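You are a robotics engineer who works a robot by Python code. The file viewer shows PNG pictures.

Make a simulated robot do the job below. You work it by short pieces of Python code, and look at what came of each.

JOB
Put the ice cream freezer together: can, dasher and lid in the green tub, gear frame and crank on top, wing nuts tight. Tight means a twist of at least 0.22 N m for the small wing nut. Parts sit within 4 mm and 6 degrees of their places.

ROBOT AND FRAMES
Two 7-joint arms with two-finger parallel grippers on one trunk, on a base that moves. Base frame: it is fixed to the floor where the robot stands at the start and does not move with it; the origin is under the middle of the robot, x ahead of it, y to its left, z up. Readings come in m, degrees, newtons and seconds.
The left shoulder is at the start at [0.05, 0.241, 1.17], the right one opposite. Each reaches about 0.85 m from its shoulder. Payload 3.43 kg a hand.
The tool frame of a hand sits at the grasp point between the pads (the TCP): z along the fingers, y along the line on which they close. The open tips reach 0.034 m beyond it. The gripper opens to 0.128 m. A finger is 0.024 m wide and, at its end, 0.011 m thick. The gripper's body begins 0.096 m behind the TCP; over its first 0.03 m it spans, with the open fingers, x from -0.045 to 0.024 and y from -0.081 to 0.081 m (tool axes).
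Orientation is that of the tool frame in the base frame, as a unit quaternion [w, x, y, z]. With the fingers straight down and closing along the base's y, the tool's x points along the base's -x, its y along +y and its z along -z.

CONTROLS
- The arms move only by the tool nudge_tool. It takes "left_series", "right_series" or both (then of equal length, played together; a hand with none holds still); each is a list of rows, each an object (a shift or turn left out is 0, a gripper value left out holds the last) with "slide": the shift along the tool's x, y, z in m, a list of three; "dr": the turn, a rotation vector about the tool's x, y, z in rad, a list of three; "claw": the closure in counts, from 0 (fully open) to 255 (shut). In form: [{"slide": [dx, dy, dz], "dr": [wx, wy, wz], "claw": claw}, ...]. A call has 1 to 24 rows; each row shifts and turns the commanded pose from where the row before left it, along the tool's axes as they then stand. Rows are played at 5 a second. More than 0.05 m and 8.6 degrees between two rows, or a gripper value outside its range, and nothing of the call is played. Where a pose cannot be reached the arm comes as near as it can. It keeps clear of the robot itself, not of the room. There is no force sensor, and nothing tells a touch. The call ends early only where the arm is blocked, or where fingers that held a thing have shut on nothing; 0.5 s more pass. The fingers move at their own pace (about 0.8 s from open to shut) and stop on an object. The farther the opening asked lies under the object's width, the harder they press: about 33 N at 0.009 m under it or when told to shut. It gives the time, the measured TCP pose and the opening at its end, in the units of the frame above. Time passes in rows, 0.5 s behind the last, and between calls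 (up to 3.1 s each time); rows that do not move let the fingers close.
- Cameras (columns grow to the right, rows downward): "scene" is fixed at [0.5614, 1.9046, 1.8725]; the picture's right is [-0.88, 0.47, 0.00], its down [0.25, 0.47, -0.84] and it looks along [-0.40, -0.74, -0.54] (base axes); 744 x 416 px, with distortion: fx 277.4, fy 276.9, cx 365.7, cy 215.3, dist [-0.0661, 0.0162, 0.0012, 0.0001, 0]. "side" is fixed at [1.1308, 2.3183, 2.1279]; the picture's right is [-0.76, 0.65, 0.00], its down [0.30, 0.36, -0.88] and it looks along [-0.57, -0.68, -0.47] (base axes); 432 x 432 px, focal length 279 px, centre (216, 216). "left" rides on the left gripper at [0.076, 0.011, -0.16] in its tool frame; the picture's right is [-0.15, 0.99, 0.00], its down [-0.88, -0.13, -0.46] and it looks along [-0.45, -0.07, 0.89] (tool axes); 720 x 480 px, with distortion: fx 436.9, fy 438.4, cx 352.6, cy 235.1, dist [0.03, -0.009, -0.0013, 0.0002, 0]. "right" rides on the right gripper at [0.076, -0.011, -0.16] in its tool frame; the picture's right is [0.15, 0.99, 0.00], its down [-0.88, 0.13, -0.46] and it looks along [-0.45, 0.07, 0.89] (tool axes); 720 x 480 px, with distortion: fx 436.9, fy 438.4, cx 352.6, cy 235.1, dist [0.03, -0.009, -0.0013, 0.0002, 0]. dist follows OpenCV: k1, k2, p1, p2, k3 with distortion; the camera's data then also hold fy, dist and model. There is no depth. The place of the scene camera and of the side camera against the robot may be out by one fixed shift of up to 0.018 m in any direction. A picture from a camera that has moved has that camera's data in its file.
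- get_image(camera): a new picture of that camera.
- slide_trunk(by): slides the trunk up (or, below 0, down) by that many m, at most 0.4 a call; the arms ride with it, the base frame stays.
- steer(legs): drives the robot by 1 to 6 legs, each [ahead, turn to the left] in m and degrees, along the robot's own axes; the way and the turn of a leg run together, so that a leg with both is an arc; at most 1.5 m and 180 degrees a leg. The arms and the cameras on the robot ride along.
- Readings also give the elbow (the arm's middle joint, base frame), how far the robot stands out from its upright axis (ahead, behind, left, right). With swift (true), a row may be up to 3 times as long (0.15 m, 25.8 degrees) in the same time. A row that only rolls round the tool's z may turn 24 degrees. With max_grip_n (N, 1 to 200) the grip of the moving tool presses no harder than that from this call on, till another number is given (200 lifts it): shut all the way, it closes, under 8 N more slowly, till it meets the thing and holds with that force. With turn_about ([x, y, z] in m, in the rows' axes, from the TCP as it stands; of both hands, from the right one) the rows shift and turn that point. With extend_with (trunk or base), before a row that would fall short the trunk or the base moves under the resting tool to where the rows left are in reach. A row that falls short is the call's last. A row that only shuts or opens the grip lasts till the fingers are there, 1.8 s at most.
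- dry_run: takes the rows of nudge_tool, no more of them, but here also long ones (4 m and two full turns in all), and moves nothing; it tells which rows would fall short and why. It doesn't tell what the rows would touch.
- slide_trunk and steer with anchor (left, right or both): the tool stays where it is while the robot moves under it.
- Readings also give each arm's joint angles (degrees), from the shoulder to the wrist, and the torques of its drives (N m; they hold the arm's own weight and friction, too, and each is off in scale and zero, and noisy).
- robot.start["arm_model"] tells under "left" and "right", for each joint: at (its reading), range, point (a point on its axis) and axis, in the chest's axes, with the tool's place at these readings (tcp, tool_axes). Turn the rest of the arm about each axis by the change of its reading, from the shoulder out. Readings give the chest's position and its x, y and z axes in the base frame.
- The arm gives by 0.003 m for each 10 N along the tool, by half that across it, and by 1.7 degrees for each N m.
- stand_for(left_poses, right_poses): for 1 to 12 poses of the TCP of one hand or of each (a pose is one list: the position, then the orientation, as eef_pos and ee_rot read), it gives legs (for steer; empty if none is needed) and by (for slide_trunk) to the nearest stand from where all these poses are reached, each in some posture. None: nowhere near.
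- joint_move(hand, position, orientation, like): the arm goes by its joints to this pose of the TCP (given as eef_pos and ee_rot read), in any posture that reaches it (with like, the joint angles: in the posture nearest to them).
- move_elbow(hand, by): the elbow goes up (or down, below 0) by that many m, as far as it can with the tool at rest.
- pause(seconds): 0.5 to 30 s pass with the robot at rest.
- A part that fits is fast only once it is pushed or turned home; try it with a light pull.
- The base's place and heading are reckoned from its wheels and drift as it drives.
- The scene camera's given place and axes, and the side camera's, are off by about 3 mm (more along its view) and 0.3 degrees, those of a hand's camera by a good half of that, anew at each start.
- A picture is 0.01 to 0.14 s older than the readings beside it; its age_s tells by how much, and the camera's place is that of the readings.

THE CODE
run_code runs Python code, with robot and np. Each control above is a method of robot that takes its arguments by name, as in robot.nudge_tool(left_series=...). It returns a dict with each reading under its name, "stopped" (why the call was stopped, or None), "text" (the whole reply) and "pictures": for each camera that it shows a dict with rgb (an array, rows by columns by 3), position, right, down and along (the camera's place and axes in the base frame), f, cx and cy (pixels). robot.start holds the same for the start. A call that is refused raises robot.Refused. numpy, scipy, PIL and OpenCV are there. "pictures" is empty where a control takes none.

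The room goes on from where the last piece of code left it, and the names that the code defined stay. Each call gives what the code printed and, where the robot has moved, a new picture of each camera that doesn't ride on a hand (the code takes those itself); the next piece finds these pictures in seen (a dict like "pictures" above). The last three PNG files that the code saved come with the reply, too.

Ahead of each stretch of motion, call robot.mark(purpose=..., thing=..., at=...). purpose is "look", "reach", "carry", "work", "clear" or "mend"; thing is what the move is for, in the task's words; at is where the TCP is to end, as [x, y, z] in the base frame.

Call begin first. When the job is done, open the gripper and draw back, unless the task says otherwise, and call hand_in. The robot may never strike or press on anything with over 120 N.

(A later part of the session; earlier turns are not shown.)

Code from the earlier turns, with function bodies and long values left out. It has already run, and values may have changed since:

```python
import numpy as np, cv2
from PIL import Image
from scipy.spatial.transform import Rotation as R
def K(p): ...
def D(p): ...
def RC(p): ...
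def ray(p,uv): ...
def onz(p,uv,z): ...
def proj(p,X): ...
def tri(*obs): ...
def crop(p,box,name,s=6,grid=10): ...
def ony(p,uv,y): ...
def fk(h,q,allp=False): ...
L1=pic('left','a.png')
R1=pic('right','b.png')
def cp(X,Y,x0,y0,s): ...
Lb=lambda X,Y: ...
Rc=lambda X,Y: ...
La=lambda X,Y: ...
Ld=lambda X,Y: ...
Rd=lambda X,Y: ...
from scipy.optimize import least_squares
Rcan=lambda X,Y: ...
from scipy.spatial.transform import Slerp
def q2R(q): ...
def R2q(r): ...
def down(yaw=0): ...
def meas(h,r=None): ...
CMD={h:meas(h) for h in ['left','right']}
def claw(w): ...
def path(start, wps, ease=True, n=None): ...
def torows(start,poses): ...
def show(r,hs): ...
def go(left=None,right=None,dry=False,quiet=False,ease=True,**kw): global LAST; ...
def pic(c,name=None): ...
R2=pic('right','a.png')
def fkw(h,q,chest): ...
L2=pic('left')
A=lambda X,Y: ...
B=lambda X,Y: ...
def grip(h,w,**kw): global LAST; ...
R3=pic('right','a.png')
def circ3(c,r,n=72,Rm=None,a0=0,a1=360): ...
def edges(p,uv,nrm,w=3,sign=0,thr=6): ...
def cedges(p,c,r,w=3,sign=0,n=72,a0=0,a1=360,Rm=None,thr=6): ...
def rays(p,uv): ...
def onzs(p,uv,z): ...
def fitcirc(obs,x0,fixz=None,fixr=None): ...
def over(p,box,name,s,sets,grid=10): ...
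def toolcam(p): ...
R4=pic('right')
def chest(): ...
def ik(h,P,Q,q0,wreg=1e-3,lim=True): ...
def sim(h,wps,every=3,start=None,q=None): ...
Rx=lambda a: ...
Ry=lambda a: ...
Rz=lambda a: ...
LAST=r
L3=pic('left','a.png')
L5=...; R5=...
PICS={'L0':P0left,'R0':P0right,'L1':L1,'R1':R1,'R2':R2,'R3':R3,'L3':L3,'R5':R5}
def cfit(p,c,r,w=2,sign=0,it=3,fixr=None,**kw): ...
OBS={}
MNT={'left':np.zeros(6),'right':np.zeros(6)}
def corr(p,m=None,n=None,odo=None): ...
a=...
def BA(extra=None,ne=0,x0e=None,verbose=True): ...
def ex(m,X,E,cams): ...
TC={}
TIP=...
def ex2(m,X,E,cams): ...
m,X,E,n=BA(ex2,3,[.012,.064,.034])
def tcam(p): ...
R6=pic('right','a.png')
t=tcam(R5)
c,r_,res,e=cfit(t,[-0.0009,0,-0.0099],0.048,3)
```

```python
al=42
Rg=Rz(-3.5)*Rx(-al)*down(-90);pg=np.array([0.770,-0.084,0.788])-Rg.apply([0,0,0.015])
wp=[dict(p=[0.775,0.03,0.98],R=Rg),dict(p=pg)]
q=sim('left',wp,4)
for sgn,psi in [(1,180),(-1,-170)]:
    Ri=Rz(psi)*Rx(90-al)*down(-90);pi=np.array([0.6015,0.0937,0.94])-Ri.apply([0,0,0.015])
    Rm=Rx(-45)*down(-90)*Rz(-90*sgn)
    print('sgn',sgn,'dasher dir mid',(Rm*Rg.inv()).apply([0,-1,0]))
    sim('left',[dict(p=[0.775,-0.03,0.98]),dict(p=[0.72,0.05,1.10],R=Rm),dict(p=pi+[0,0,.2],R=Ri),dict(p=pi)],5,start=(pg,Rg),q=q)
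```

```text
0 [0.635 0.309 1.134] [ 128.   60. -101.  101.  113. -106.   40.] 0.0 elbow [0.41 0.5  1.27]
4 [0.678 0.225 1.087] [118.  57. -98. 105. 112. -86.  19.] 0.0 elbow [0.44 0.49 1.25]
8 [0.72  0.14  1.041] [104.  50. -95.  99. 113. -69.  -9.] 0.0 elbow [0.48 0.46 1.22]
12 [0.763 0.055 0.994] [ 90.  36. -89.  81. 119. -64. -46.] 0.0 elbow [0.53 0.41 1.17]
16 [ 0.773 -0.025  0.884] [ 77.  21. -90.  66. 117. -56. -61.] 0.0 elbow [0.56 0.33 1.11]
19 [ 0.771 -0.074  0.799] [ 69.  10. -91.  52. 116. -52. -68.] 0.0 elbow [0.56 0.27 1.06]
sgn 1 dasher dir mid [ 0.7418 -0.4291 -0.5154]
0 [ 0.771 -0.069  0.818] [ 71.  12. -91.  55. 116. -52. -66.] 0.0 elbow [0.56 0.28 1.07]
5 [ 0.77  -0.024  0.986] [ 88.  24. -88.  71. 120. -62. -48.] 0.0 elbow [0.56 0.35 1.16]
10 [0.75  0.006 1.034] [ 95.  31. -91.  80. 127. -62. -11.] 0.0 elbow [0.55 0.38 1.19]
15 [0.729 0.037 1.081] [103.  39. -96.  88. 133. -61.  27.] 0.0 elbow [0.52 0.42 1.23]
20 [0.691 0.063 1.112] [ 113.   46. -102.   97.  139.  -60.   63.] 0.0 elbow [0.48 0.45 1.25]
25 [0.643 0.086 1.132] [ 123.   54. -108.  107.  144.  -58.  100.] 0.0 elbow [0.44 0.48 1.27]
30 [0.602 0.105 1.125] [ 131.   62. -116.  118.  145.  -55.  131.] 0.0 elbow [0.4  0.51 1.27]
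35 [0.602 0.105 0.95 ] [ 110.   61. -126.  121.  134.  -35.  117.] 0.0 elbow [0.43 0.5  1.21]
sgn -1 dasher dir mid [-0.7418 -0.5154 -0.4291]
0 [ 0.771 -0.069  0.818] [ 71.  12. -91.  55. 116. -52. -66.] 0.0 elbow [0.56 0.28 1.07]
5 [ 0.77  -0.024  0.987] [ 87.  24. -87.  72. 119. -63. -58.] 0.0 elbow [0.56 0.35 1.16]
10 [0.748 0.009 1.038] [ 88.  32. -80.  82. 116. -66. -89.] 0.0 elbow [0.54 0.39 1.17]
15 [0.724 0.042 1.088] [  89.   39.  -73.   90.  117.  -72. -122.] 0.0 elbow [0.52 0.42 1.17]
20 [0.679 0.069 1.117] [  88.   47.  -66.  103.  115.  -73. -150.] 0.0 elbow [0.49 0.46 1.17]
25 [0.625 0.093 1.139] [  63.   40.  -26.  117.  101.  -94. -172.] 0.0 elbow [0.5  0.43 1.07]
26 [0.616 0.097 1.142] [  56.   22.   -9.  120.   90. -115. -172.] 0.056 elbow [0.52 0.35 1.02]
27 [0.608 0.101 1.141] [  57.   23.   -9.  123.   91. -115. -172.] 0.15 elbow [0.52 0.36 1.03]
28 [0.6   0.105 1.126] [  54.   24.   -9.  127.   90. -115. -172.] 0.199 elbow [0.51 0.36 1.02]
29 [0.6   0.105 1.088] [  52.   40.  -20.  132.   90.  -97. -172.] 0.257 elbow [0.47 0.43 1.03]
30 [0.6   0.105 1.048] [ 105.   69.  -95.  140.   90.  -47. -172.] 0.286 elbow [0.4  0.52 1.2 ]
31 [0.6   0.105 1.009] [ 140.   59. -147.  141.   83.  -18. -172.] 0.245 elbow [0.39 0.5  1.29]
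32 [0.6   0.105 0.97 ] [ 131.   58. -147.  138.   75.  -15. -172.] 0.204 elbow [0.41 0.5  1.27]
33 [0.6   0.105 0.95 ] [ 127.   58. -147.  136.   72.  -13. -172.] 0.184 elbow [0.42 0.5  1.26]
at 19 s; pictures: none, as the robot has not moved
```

```python
CT=np.array([0.6015,0.0937]);ZT=0.759
SL=np.array([0.6084,0.206,0.963]);SR=np.array([0.5947,-0.0185,0.963])
OBST={'tub':(CT,0.099,0.944),'blkL':(SL[:2],0.022,0.944),'blkR':(SR[:2],0.022,0.944),'studL':(SL[:2],0.004,0.964),'studR':(SR[:2],0.004,0.964),'gear':(np.array([.7994,.1213]),0.032,0.805),'sq':(np.array([.7994,.1213]),0.009,0.822),'table':(CT,2,ZT)}
def boxpts(x,y,z,n=5): return np.array(np.meshgrid(np.linspace(*x,n),np.linspace(*y,2*n+1),np.linspace(*z,n))).reshape(3,-1).T
def parts(h,P,Q,w,q=None):
    s=1 if h=='left' else -1
    d={'body':(boxpts((-.045,.024),(-.081,.081),(-.17,-.096)),0),'cam':(boxpts((.05,.105),(s*.011-.028,s*.011+.028),(-.195,-.148)),0),
       'fing':(np.r_[boxpts((-.012,.012),(w/2,w/2+.013),(-.096,.034),7),boxpts((-.012,.012),(-w/2-.013,-w/2),(-.096,.034),7)],0)}
    d={k:(Q.apply(v)+P,r) for k,(v,r) in d.items()}
    d['wrist']=(Q.apply(np.c_[np.zeros((4,2)),np.linspace(-.236,-.17,4)])+P,.045)
    if q is not None:
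        pts=np.array(fk(h,q,True)[2])+chest()[0];d['fore']=(np.linspace(pts[3],pts[5],15),.045)
    return d
def clear(h,P,Q,w,q=None):
    out={}
    for k,(pts,r) in parts(h,P,Q,w,q).items():
        best=(9,'')
        for o,(c,ro,zo) in OBST.items():
            a=np.linalg.norm(pts[:,:2]-c,axis=1)-ro;b=pts[:,2]-zo
            dd=np.where((a<0)&(b<0),np.maximum(a,b),np.hypot(np.maximum(a,0),np.maximum(b,0))).min()-r
            if dd<best[0]: best=(round(float(dd),3),o)
        out[k]=best
    return out
def simc(h,wps,w=0.06,start=None,q=None):
    q=np.array(LAST[h+'_joint angles']) if q is None else q;best={};qs=[]
    for i,(P,Q,ww) in enumerate(path(start or CMD[h],wps)):
        q,e=ik(h,P,Q,q);qs.append(q)
        if e>0.01: print('IK fail row',i,e)
        for k,v in clear(h,P,Q,w,q).items():
            if k not in best or v[0]<best[k][0]: best[k]=v+(i,)
    print(best,'\n  q end',np.round(q),'min',np.round(np.min(qs,0)),'max',np.round(np.max(qs,0)));return q
cL1,cR1,cR2,cR3,cL3=[corr(p) for p in (L1,R1,R2,R3,L3)]
print('dtip',tri((cR2,B(1055,480)),(cR1,Rd(1125,535)),(cL1,Ld(1040,450))))
print('dbot',onz(cR2,B(95,275),0.788))
al=41;be=6
Rg=Rz(-3.4)*Ry(be)*Rx(-al)*down(-90);print(Rg.as_matrix().T)
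pg=np.array([0.7715,-0.082,0.788])-Rg.apply([0,0,0.018]);pre=pg-Rg.apply([0,0,0.05])+[0,0,0.03]
wpL=[dict(n=4),dict(p=[0.79,0.06,1.0],R=Rg,w=0.045,b=0.08),dict(p=pre)]
q=simc('left',wpL+[dict(p=pg)],0.045)
Ri=Rz(180)*Rx(90-al)*down(-90);pi=np.array([*CT,0.944])-Ri.apply([0,0,0.018])
print(clear('left',pi,Ri,0.03))
```

```text
dtip (array([ 0.772 , -0.0654,  0.7899]), [array([-0.2,  0.6]), array([-0.1,  0.4]), array([-0.1, -0.8])])
dbot [ 0.7613 -0.2442  0.788 ]
[[-0.0237  0.7574 -0.6525]
 [ 0.9928 -0.059  -0.1045]
 [-0.1177 -0.6502 -0.7506]]
{'body': (0.016, 'tub', 22), 'cam': (0.022, 'sq', 24), 'fing': (0.005, 'table', 24), 'wrist': (0.055, 'tub', 23), 'fore': (0.025, 'tub', 24)} 
  q end [ 70.   5. -90.  42. 121. -60. -70.] min [  70.    5. -102.   42.  113. -108.  -70.] max [129.  60. -86. 102. 125. -60.  43.]
{'body': (0.021, 'studL'), 'cam': (0.128, 'studL'), 'fing': (-0.02, 'tub'), 'wrist': (0.062, 'studL')}
at 19 s; pictures: none, as the robot has not moved
```

```python
robot.mark(purpose='clear',thing='can',at=[0.59,-0.23,1.12])
r=robot.nudge_tool(right_series=[{'slide':[0,0,-0.005],'claw':claw(0.115)},{'claw':claw(0.115)}]);LAST=r
CMD['right']=(CMD['right'][0]+[0,0,0.005],CMD['right'][1]);show(r,['right'])
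wpR=[dict(p=[0.5998,0.0946,1.06],b=0.05),dict(p=[0.59,-0.23,1.12],R=Rx(22)*down(0)),dict(n=7)]
r=go(left=wpL,right=wpR,dry=True)
R7=pic('right','a.png')
```

```text
right pos [0.6005 0.0946 0.9063] err mm [ 0.7  0.  -0.7] rot err [ 0.11 -0.11  0.34] w 0.1153
   q [96.6, -4.5, -101.7, 86.7, 97.3, -78.2, 89.2] tau [13.68, 1.61, 6.01, -0.69, -0.02, 0.01, 0.01] elbow [0.5776, -0.1959, 1.2007]
   t 20.2 chest [0.224, -0.0002, 1.169] stopped None
23 rows: every row is in reach
at 20 s; pictures: scene, side, a.png
```

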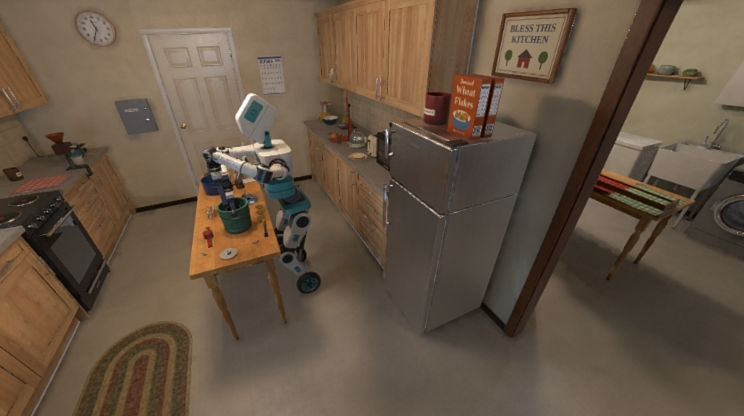

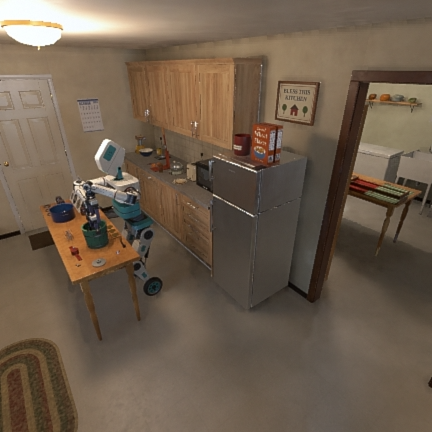

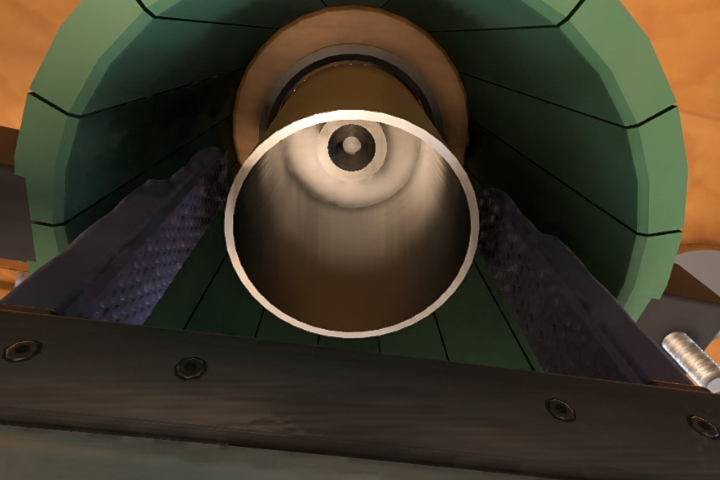

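```python
from scipy.spatial.distance import cdist
def pairdist(wl,wr,w=(0.128,0.128)):
    n=max(len(path(CMD['left'],wl)),len(path(CMD['right'],wr)));a=path(CMD['left'],wl,True,n);b=path(CMD['right'],wr,True,n);out=[]
    ql=np.array(LAST['left_joint angles']);qr=np.array(LAST['right_joint angles'])
    for (P,Q,_),(P2,Q2,_) in zip(a,b):
        ql,_=ik('left',P,Q,ql);qr,_=ik('right',P2,Q2,qr)
        out.append(min(cdist(u,v).min()-r1-r2 for u,r1 in parts('left',P,Q,w[0],ql).values() for v,r2 in parts('right',P2,Q2,w[1],qr).values()))
    return np.round(out,3)
d=pairdist(wpL,wpR);print(d)
if d.min()>0.03:
    robot.mark(purpose='reach',thing='dasher',at=[float(x) for x in pg])
    go(left=wpL,right=wpR)
    L8=pic('left','a.png');R8=pic('right','b.png')
```

```text
[0.068 0.067 0.067 0.066 0.07  0.085 0.102 0.117 0.131 0.148 0.167 0.189
 0.214 0.238 0.244 0.243 0.243 0.246 0.246 0.238 0.228 0.225 0.226]
left pos [ 0.7786 -0.0398  0.8677] err mm [-0.9 -2.  -1.3] rot err [0.06 0.19 0.04] w 0.0451
   q [77.2, 13.9, -90.8, 54.6, 121.7, -61.8, -63.0] tau [21.89, 0.16, 8.01, 1.46, 0.55, 0.2, 0.04] elbow [0.5729, 0.295, 1.1013]
right pos [ 0.5902 -0.23    1.119 ] err mm [ 0.2  0.  -1. ] rot err [0.15 0.07 0.25] w 0.1153
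   q [105.1, 66.7, -74.9, 113.5, 122.0, -96.1, 54.5] tau [9.06, -1.19, 5.27, -1.67, 0.23, 0.34, 0.0] elbow [0.403, -0.5188, 1.2137]
   t 25.3 chest [0.2239, -0.0002, 1.1694] stopped None
at 25 s; pictures: scene, side, a.png, b.png
```

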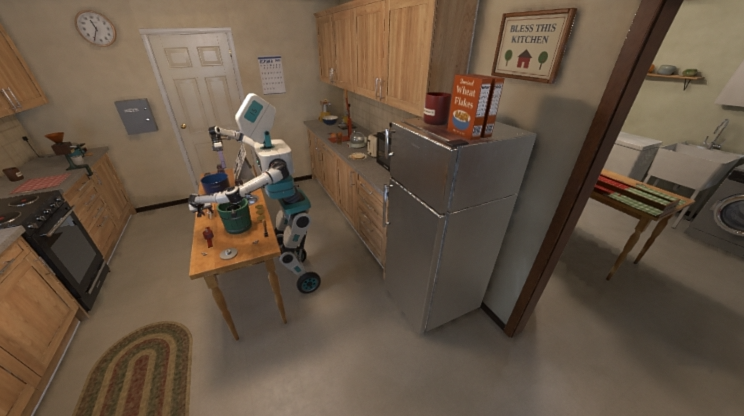

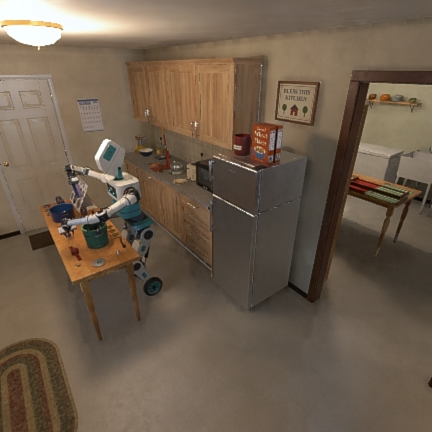

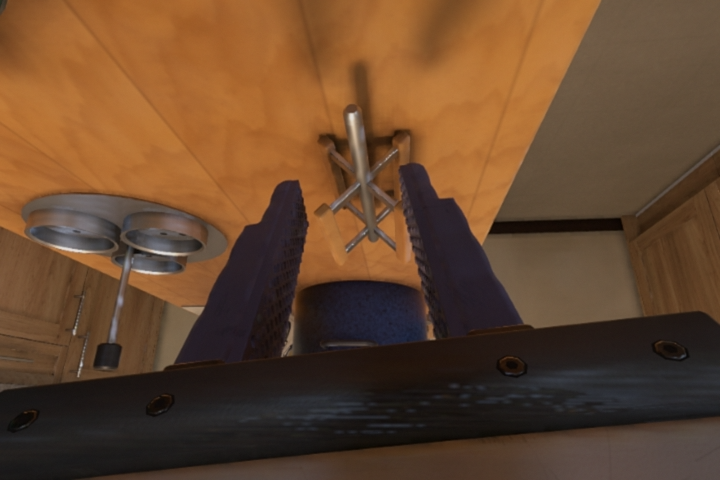

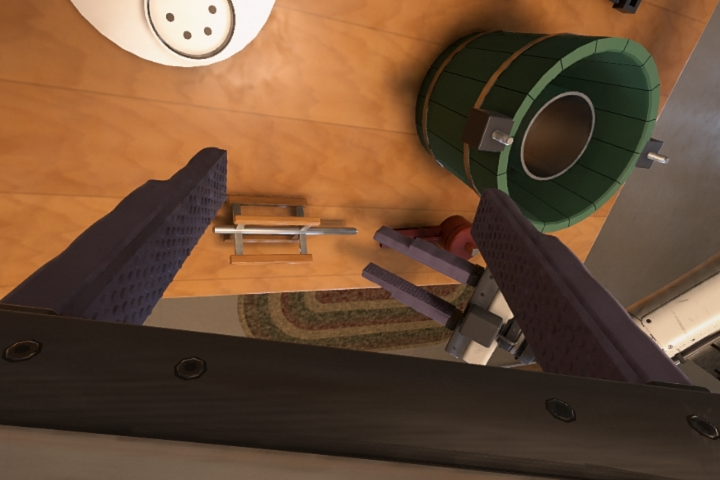

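```python
cL8,cR8=corr(L8),corr(R8)
a=crop(L8,(305,90,425,270),'a.png',6);b=crop(R8,(205,190,375,275),'b.png',7);
c=crop(R3,(510,165,560,210),'c.png',10);d=crop(R8,(480,120,525,165),'c.png',10);e=crop(R8,(635,135,680,180),'c.png',10);Image.fromarray(np.hstack([c,d,e])).save('c.png')
```

```text
at 25 s; pictures: a.png, b.png, c.png
```

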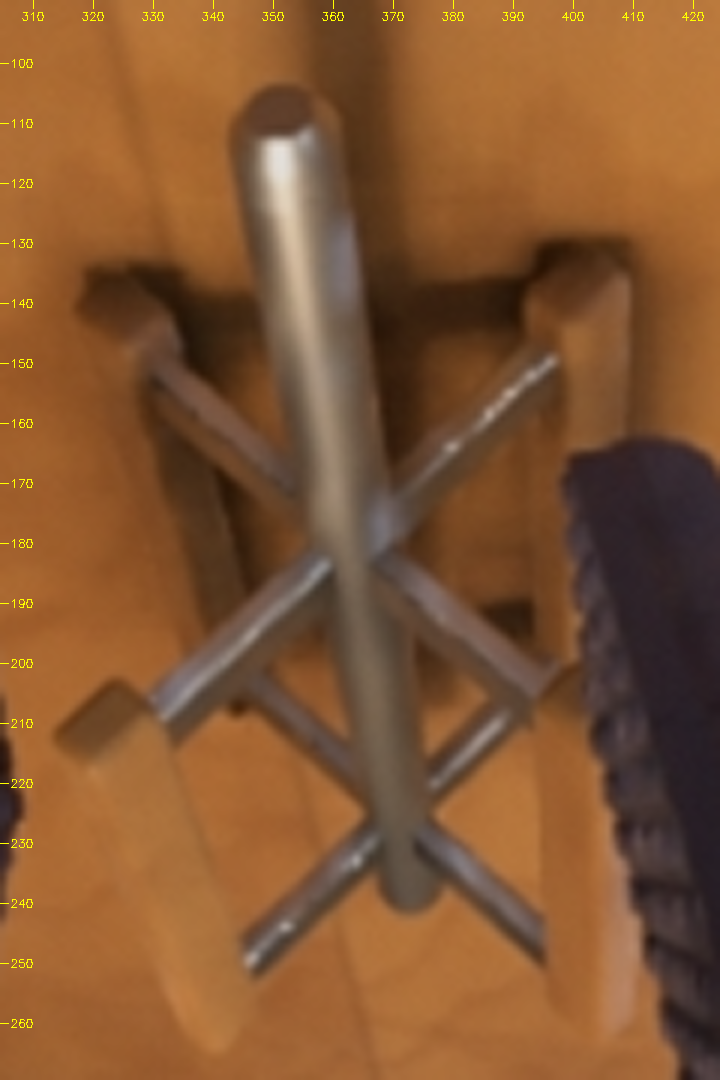

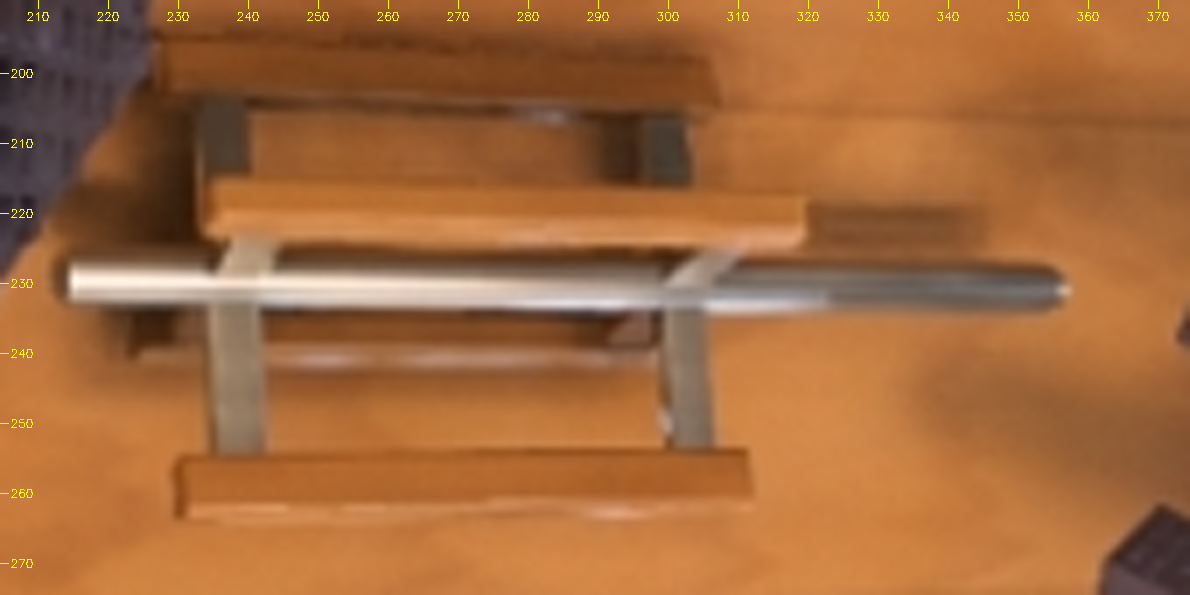

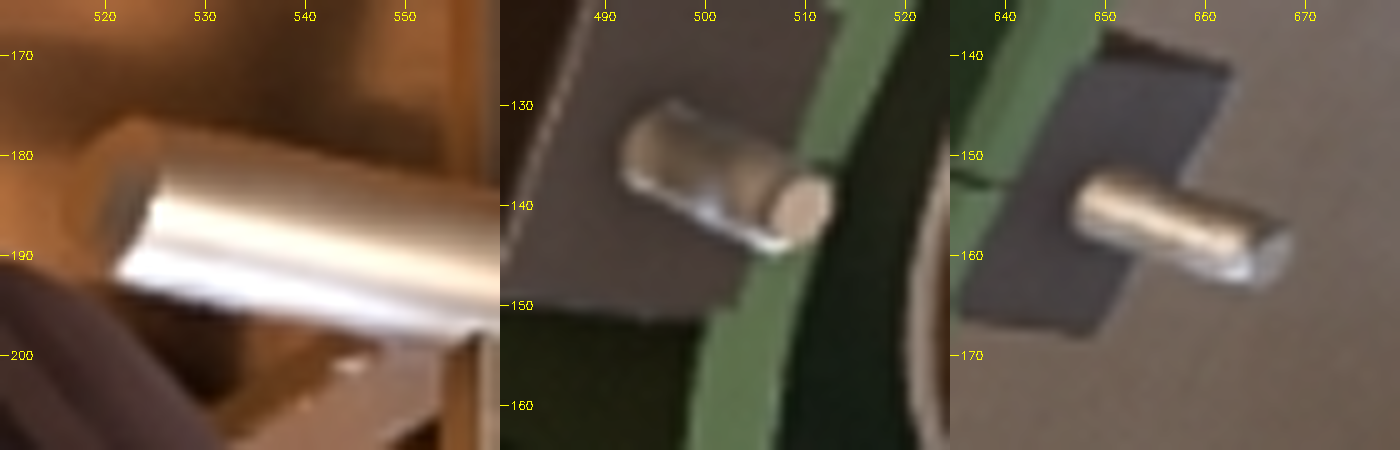

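```python
PICS.update({'L8':L8,'R8':R8,'R7':R7})
OBS[('dtop','L8')]=np.array((351.3,107.8));OBS[('dtop','R8')]=np.array((355.9,230.8));OBS[('dtop','R2')]=np.array(B(1060,482));OBS[('dtop','R1')]=np.array(Rd(1133,536));OBS[('dtop','L1')]=np.array(Ld(1050,450))
OBS[('dbot','L8')]=np.array((372.8,237.8));OBS[('dbot','R8')]=np.array((213.4,228.6));OBS[('dbot','R3')]=np.array((521,184.5));OBS[('dbot','R2')]=np.array(B(92,274))
OBS[('studR','R8')]=np.array((509.7,140.3));OBS[('studL','R8')]=np.array((666.6,160.2))
cR7=corr(R7)
c,r_,res,e7=cfit(cR7,[*CT,0.914],0.048,6);c,r_,res,e7=cfit(cR7,c,r_,2);print(c,r_,res);OBS[('can2','R7')]=proj(cR7,c)[0]
c,r_,res,e8=cfit(cR8,[*CT,0.914],0.048,3,-1);print(c,r_,res);OBS[('can2','R8')]=proj(cR8,c)[0]
print(fitcirc([(cR7,e7),(cR8,e8)],[*c,r_]))
m,X,E,n=BA(ex2,3,[.012,.064,.034]);MNT.update(m)
print(np.linalg.norm(X['dtop']-X['dbot']))
```

```text
[0.6028 0.0941 0.914 ] 0.0476811783683854 0.06
[0.603  0.0923 0.914 ] 0.0478622162572796 0.05
(array([0.6035, 0.0942, 0.9124, 0.0481]), 0.09, 72)
rms 0.48118663648687376 max 3.233813149054348
left [ 0.8948 -0.6393  0.3487] [-0.0342  0.0337  0.024 ] sd [0.4093 0.5013 1.024 ]
right [-1.1241 -1.3218  6.1117] [-0.1224  0.2118 -0.1584] sd [0.345  0.4855 0.9356]
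odo [-0.0015 -0.0001 -0.0004] E [0.0116 0.0641 0.0337]
bLni [0.5939 0.1911 0.9417] [0.5 0.5 0.9]
bRfi [ 0.6099 -0.0028  0.943 ] [0.5 0.4 1. ]
bRni [ 0.5819 -0.0013  0.9416] [0.5 0.4 0.9]
can2 [0.6034 0.0941 0.9124] [0.6 0.7 1.3]
canrim [ 0.7598 -0.3486  0.8912] [1.3 0.5 2.9]
corner [0.4066 0.4929 0.7552] [1.2 2.3 4.4]
dbot [ 0.7616 -0.2449  0.7902] [0.5 0.5 1. ]
dtop [ 0.7732 -0.063   0.7891] [0.5 0.6 0.8]
holeL [0.7969 0.2339 0.7653] [0.8 0.7 1.1]
holeR [0.8028 0.0098 0.7654] [0.7 0.8 1.1]
lid [0.6978 0.3804 0.786 ] [0.8 0.9 1.4]
nutA [0.527  0.3413 0.7676] [0.8 0.9 1.6]
nutB [0.8337 0.3117 0.7676] [1.2 0.8 1.7]
sock [ 0.7598 -0.3486  0.7692] [1.3 0.5 5. ]
sq [0.7999 0.1218 0.8206] [0.9 0.6 1.5]
studL [0.6089 0.2062 0.9622] [0.5 0.4 0.9]
studR [ 0.5952 -0.0181  0.9622] [0.5 0.4 0.9]
0.18224374218469802
at 25 s; pictures: none, as the robot has not moved
```

```python
pg=np.array([0.7721,-0.080,0.7893])-Rg.apply([0,0,0.018])
robot.mark(purpose='reach',thing='dasher',at=[float(x) for x in pg])
go(left=[dict(p=pg+[.0007,.0012,.0013],v=0.025)])
L9=pic('left');R9=pic('right')
grip('left',0.0)
L10=pic('left','a.png');R10=pic('right','b.png')
```

```text
left pos [ 0.7752 -0.067   0.8019] err mm [ 0.3  0.1 -2.2] rot err [0.06 0.19 0.04] w 0.0451
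   q [70.1, 6.0, -89.5, 42.9, 119.5, -59.7, -69.3] tau [21.78, -0.16, 6.59, 2.07, 0.56, 0.11, 0.07] elbow [0.5659, 0.2502, 1.0665]
   t 26.5 chest [0.224, -0.0003, 1.1694] stopped None
left pos [ 0.7752 -0.0668  0.8022] err mm [ 0.3  0.3 -1.9] rot err [-0.04 -0.01  0.21] w 0.0086
   q [70.1, 6.1, -89.5, 43.2, 119.5, -59.5, -69.3] tau [21.78, -0.22, 6.24, 1.83, 0.42, 0.14, 0.17] elbow [0.5657, 0.2494, 1.0664]
   t 27.5 chest [0.224, -0.0002, 1.1694] stopped None
at 28 s; pictures: scene, side, a.png, b.png
```

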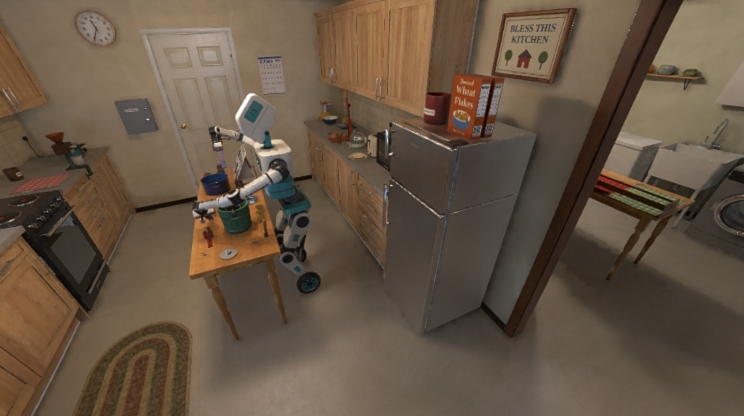

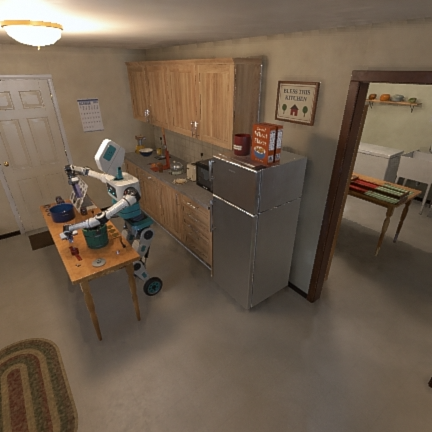

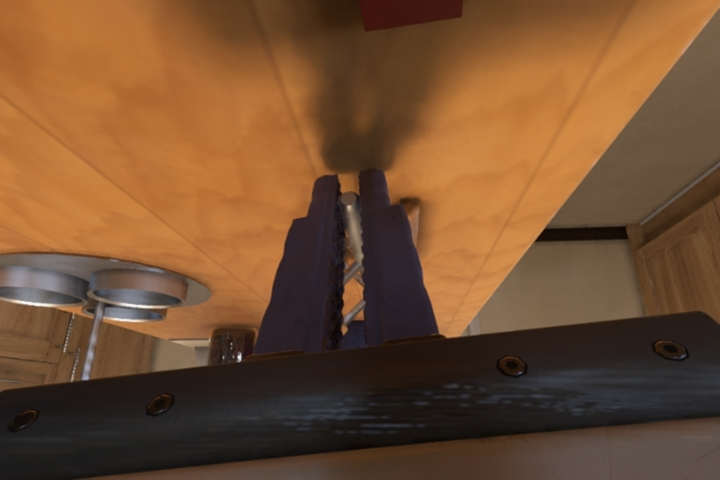

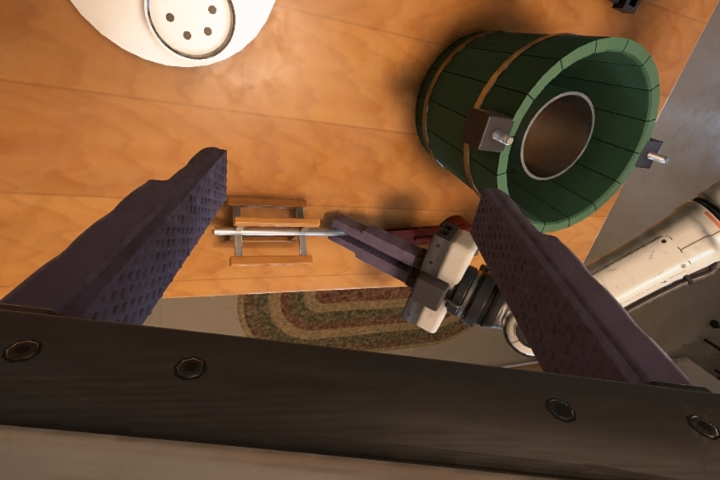

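```python
P,Q=meas('left');dt=Q.inv().apply(X['dtop']-P);db=Q.inv().apply(X['dbot']-P);print(dt,db)
dt[1]=db[1]=0
Ri=Rz(180)*Rx(90-al)*down(-90);print('axis',Ri.apply(db-dt))
CC=np.array([0.603,0.094])
ph=np.array([*CC,0.972])-Ri.apply(db);ph2=np.array([*CC,0.935])-Ri.apply(db)
wp=[dict(p=[0.782,-0.058,0.90],b=0.04,v=0.035),dict(p=[0.76,0.03,1.10],R=Rx(-45)*down(-90)*Rz(-80),b=0.08,a=8.2),dict(p=ph,R=Ri,a=8.2,b=0.015),dict(p=ph2,v=0.025)]
simc('left',wp,0.01)
mn=9
for Pp,Qq,_ in path(CMD['left'],wp):
    ax=Qq.apply(np.linspace(dt+(db-dt)*.37,dt+(db-dt)*.9,8))+Pp;u=Qq.apply(db-dt);u/=np.linalg.norm(u);v=Qq.apply([0,1,0]);w_=np.cross(u,v)
    pts=np.vstack([ax+0.043*(np.cos(a)*v+np.sin(a)*w_) for a in np.linspace(0,6.28,12)]+[Qq.apply(db)+Pp])
    dd=min(np.hypot(np.maximum(np.linalg.norm(pts[:,:2]-c,axis=1)-ro,0),np.maximum(pts[:,2]-zo,0)).min() for o,(c,ro,zo) in OBST.items() if o!='table')
    dr=min(cdist(pts,v2).min()-r2 for v2,r2 in parts('right',*CMD['right'],0.115).values())
    print(round(dd,3),round(dr,2),end=' | ')
r=go(left=wp,dry=True)
```

```text
[ 0.0115 -0.0008  0.0076] [-0.1266 -0.0023  0.1265]
axis [-0.      0.0008 -0.1822]
{'body': (0.018, 'tub', 0), 'cam': (0.04, 'sq', 0), 'fing': (0.027, 'table', 0), 'wrist': (0.057, 'tub', 0), 'fore': (0.042, 'tub', 0)} 
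  q end [ 129.   63. -116.  119.  144.  -54.  130.] min [  72.    8. -116.   46.  119.  -64.  -67.] max [131.  63. -89. 119. 147. -54. 132.]
0.15 0.27 | 0.15 0.24 | 0.149 0.22 | 0.149 0.21 | 0.149 0.21 | 0.147 0.21 | 0.146 0.21 | 0.143 0.21 | 0.14 0.2 | 0.138 0.2 | 0.133 0.2 | 0.128 0.2 | 0.123 0.2 | 0.115 0.2 | 0.108 0.2 | 0.102 0.2 | 0.094 0.2 | 0.081 0.19 | 0.064 0.19 | 0.041 0.19 | 0.025 0.19 | 0.026 0.19 | 0.023 0.19 | 0.023 0.2 | 0.025 0.2 | 0.023 0.2 | 0.003 0.21 | 0.0 0.21 | 28 rows: every row is in reach
at 28 s; pictures: scene, side
```

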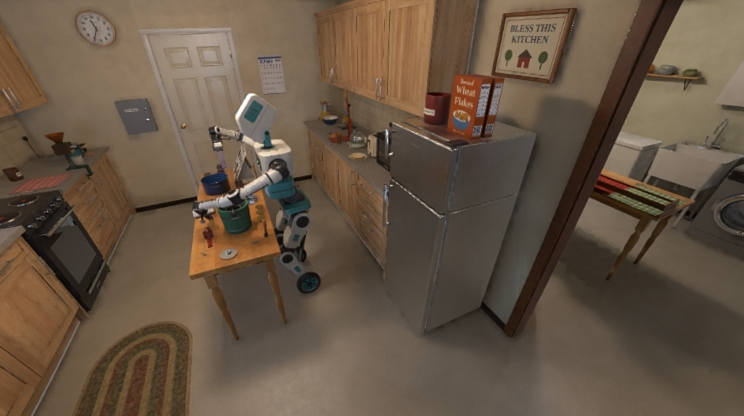

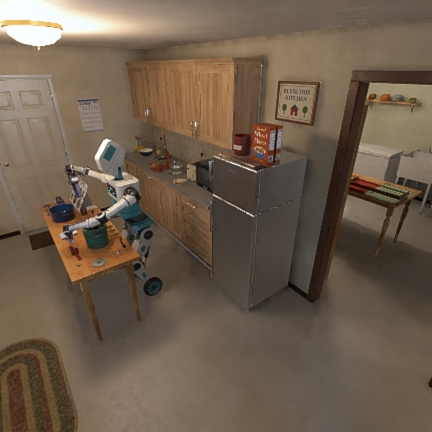

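```python
ph=np.array([*CC,0.968])-Ri.apply(db)
Rm=Rx(-45)*down(-90)*Rz(-85)
R1_=Slerp([0,1],R.concatenate([CMD['left'][1],Rm]))(0.12)
wp=[dict(p=[0.785,-0.058,0.90],R=R1_,b=0.04,v=0.04),dict(p=[0.76,0.03,1.135],R=Rm,b=0.08,a=8.5),dict(p=ph,R=Ri,a=8.5)]
print(len(path(CMD['left'],wp)));simc('left',wp,0.01)
robot.mark(purpose='carry',thing='dasher',at=[float(x) for x in np.array([*CC,0.783])-Ri.apply(db)])
go(left=wp)
L11=pic('left','a.png');R11=pic('right','b.png')
```

```text
24
{'body': (0.018, 'tub', 0), 'cam': (0.041, 'sq', 0), 'fing': (0.029, 'table', 0), 'wrist': (0.057, 'tub', 0), 'fore': (0.044, 'tub', 0)} 
  q end [ 132.   62. -114.  116.  147.  -58.  132.] min [  72.    8. -114.   47.  120.  -65.  -65.] max [132.  62. -89. 116. 147. -58. 132.]
left pos [0.6035 0.1056 1.1478] err mm [ 0.5 -0.8  1.3] rot err [-0.14 -0.15  0.07] w 0.0087
   q [131.1, 62.5, -113.1, 116.2, 146.4, -57.6, 132.2] tau [12.04, -3.2, 9.34, -3.9, 0.88, 0.65, 0.04] elbow [0.399, 0.5064, 1.2692]
   t 32.8 chest [0.2242, -0.0001, 1.1687] stopped None
at 33 s; pictures: scene, side, a.png, b.png
```

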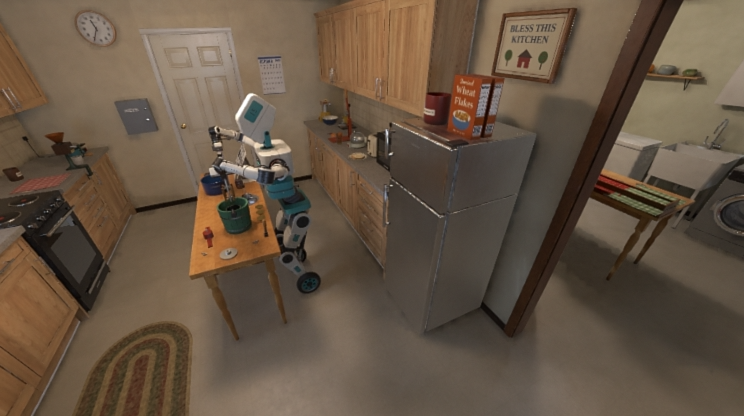

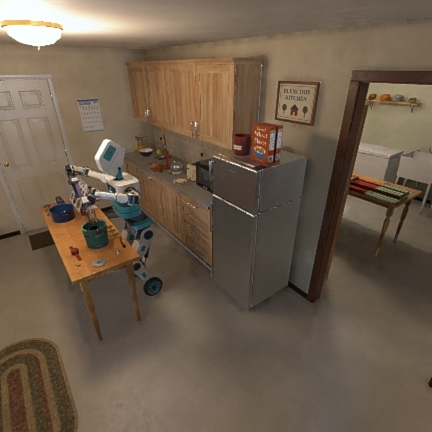

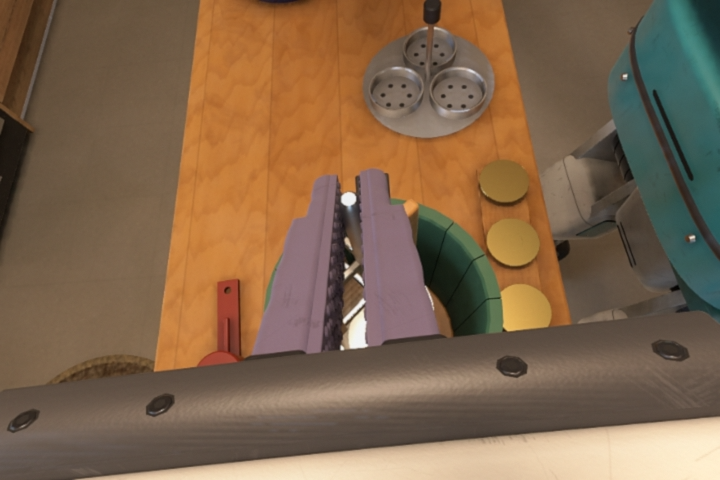

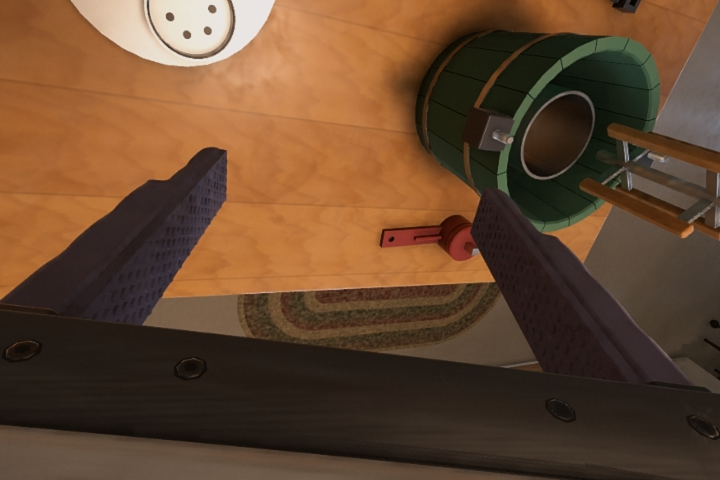

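```python
P,Q=meas('left');cR11=corr(R11);cL11=corr(L11)
ax=Q.apply(np.linspace(dt,db,19))+P;print(ax[0],ax[-1])
over(cR11,(510,80,720,260),'a.png',6,[ax,circ3([*CC,0.9124],0.048,36)])
over(tcam(L10),(310,180,430,360),'b.png',5,[np.linspace(dt,db,10)]);a=np.array(Image.open('b.png'))
over(tcam(L11),(310,180,430,360),'b.png',5,[np.linspace(dt,db,10)]);b=np.array(Image.open('b.png'));Image.fromarray(np.hstack([a,b])).save('b.png')
```

```text
[0.6035 0.0924 1.1515] [0.604  0.0927 0.9693]
at 33 s; pictures: a.png, b.png
```

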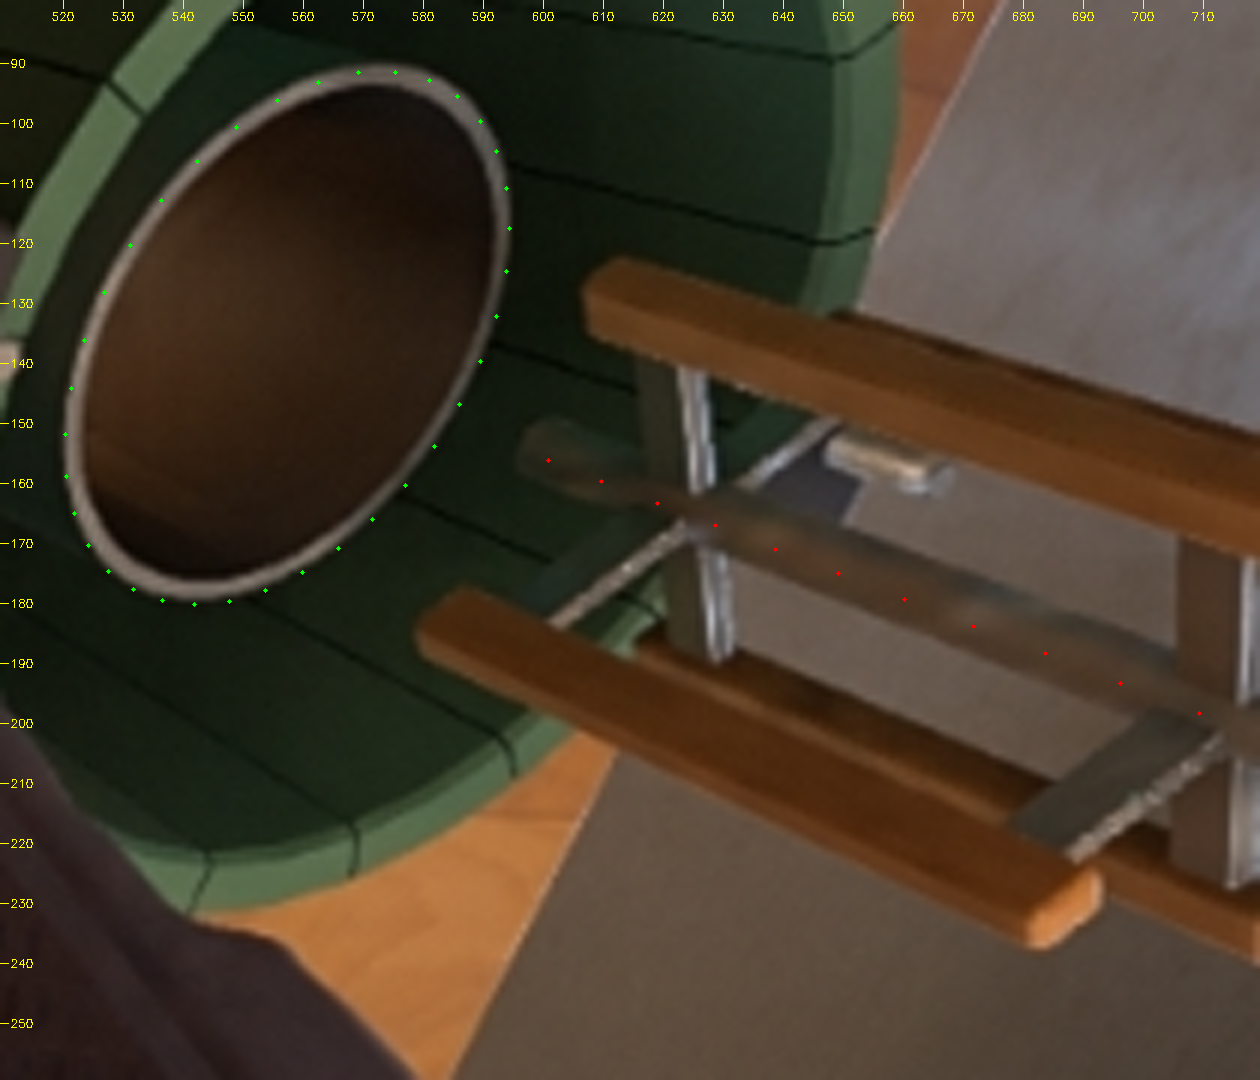

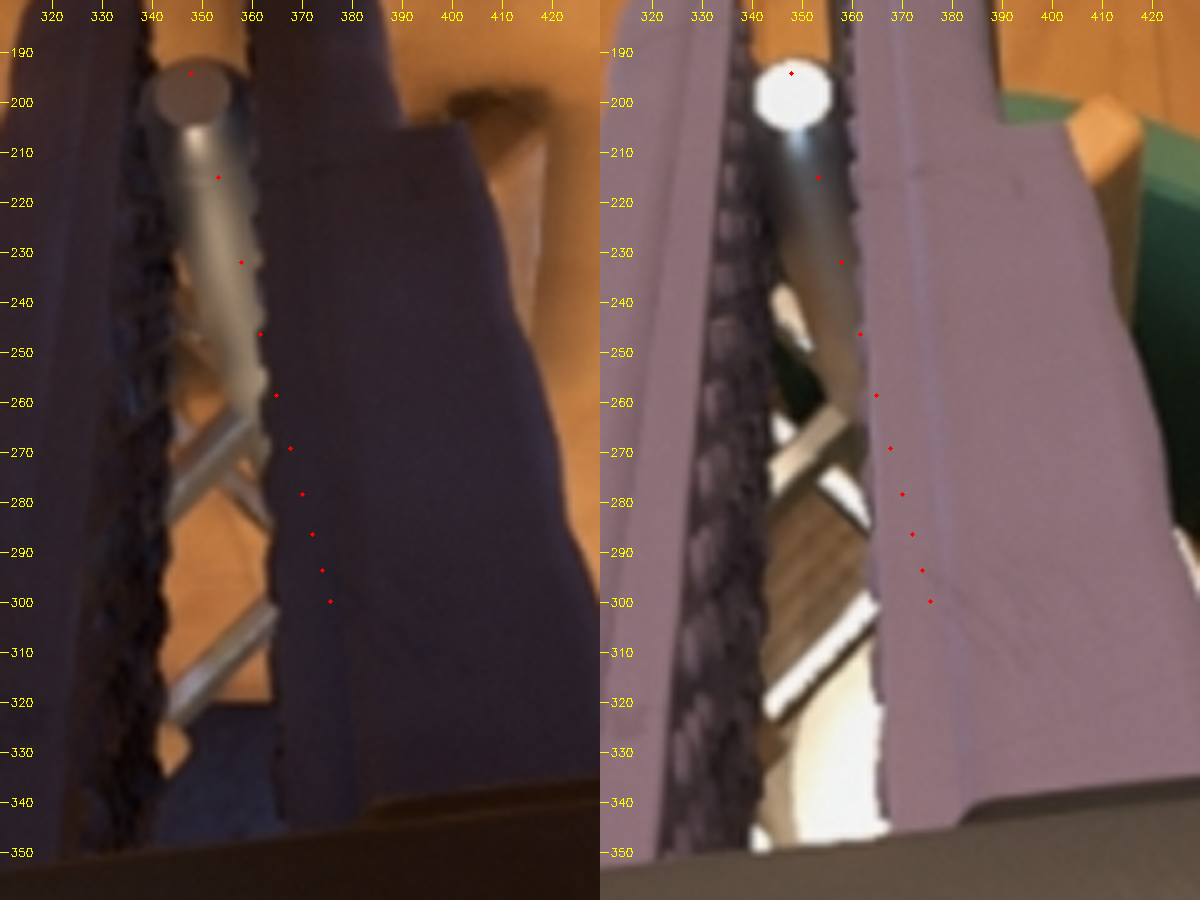

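```python
pin=np.array([CC[0]-0.0005,CC[1],0.785])-Ri.apply(db)
print(clear('left',pin,Ri,0.01))
go(left=[dict(p=pin+[0,0,0.022],v=0.025),dict(p=pin,v=0.008)])
L12=pic('left','a.png');R12=pic('right','b.png')
```

```text
{'body': (0.029, 'studL'), 'cam': (0.135, 'studL'), 'fing': (-0.012, 'tub'), 'wrist': (0.069, 'studL')}
left pos [0.6019 0.108  0.9636] err mm [-0.6  1.6  0.1] rot err [-0.22 -0.07  0.03] w 0.0087
   q [107.2, 63.9, -120.7, 120.9, 132.8, -38.1, 118.5] tau [12.28, -1.34, 7.3, 0.33, 0.0, 0.23, 0.01] elbow [0.4214, 0.5102, 1.2024]
   t 35.4 chest [0.2238, -0.0002, 1.1686] stopped None
at 35 s; pictures: scene, side, a.png, b.png
```

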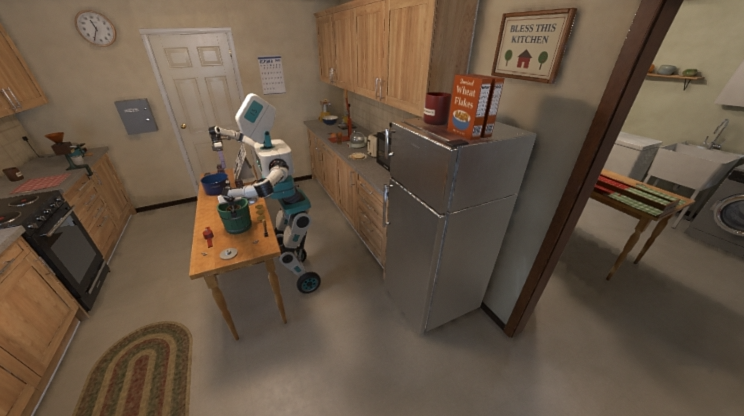

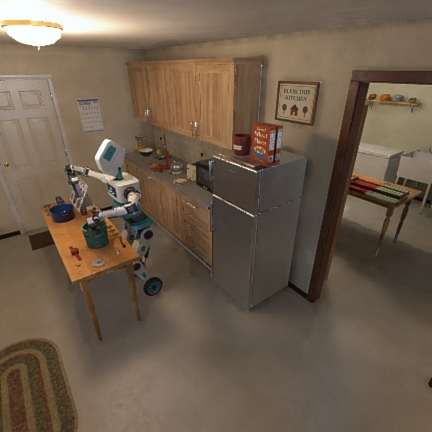

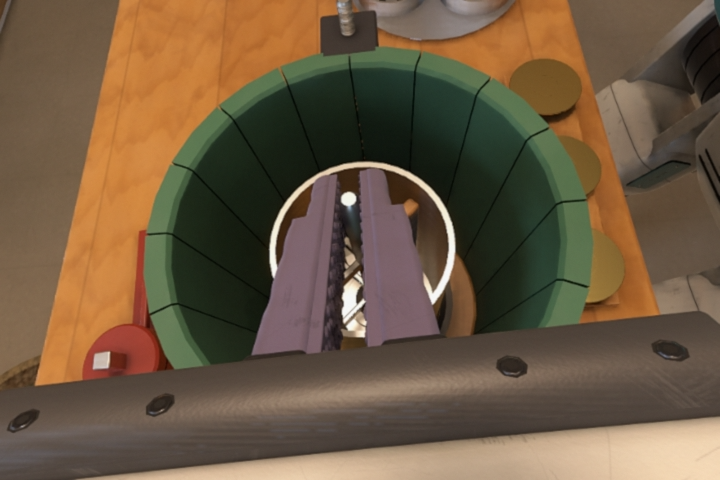

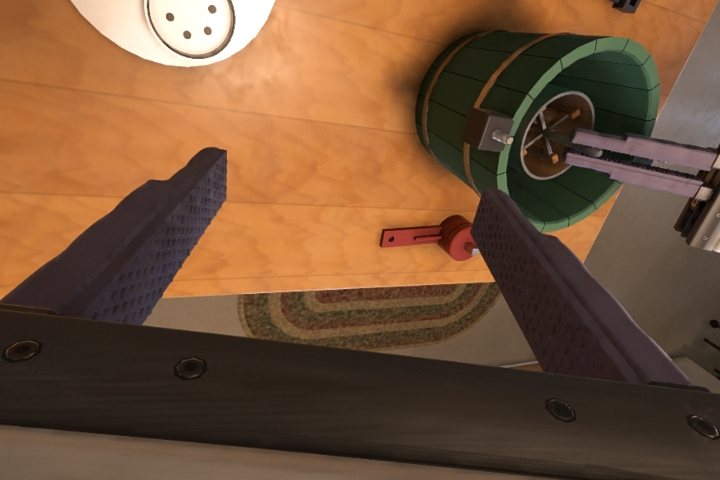

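```python
robot.mark(purpose='clear',thing='dasher',at=[0.603,0.16,1.04])
grip('left',0.06)
L13=pic('left','a.png');R13=pic('right')
LID=X['lid'].copy()
wp=[dict(p=[0.603,0.16,1.04],b=0.05),dict(p=[0.69,0.36,1.0],R=Rx(-8)*down(55),b=0.08),dict(p=[LID[0],LID[1],0.88],R=down(45))]
simc('left',wp+[dict(p=[LID[0],LID[1],0.805])],0.06)
go(left=wp,dry=True)
crop(R13,(500,80,640,200),'b.png',7)
```

```text
left pos [0.601  0.1067 0.9624] err mm [-1.5  0.3 -1.1] rot err [ 0.04 -0.18 -0.01] w 0.0602
   q [107.5, 63.8, -121.0, 121.2, 132.1, -37.9, 119.1] tau [12.92, -1.67, 8.73, 0.39, 0.5, 0.28, 0.03] elbow [0.4246, 0.5086, 1.2054]
   t 36.3 chest [0.224, -0.0002, 1.1685] stopped None
{'body': (0.046, 'studL', 0), 'cam': (0.071, 'blkL', 15), 'fing': (0.004, 'tub', 0), 'wrist': (0.087, 'studL', 0), 'fore': (0.146, 'studL', 0)} 
  q end [ 100.   57. -128.   89.   97.  -60.   74.] min [ 100.   57. -128.   89.   97.  -82.   74.] max [ 121.   73. -116.  121.  138.  -42.  119.]
14 rows: every row is in reach
at 37 s; pictures: scene, side, a.png, b.png
```

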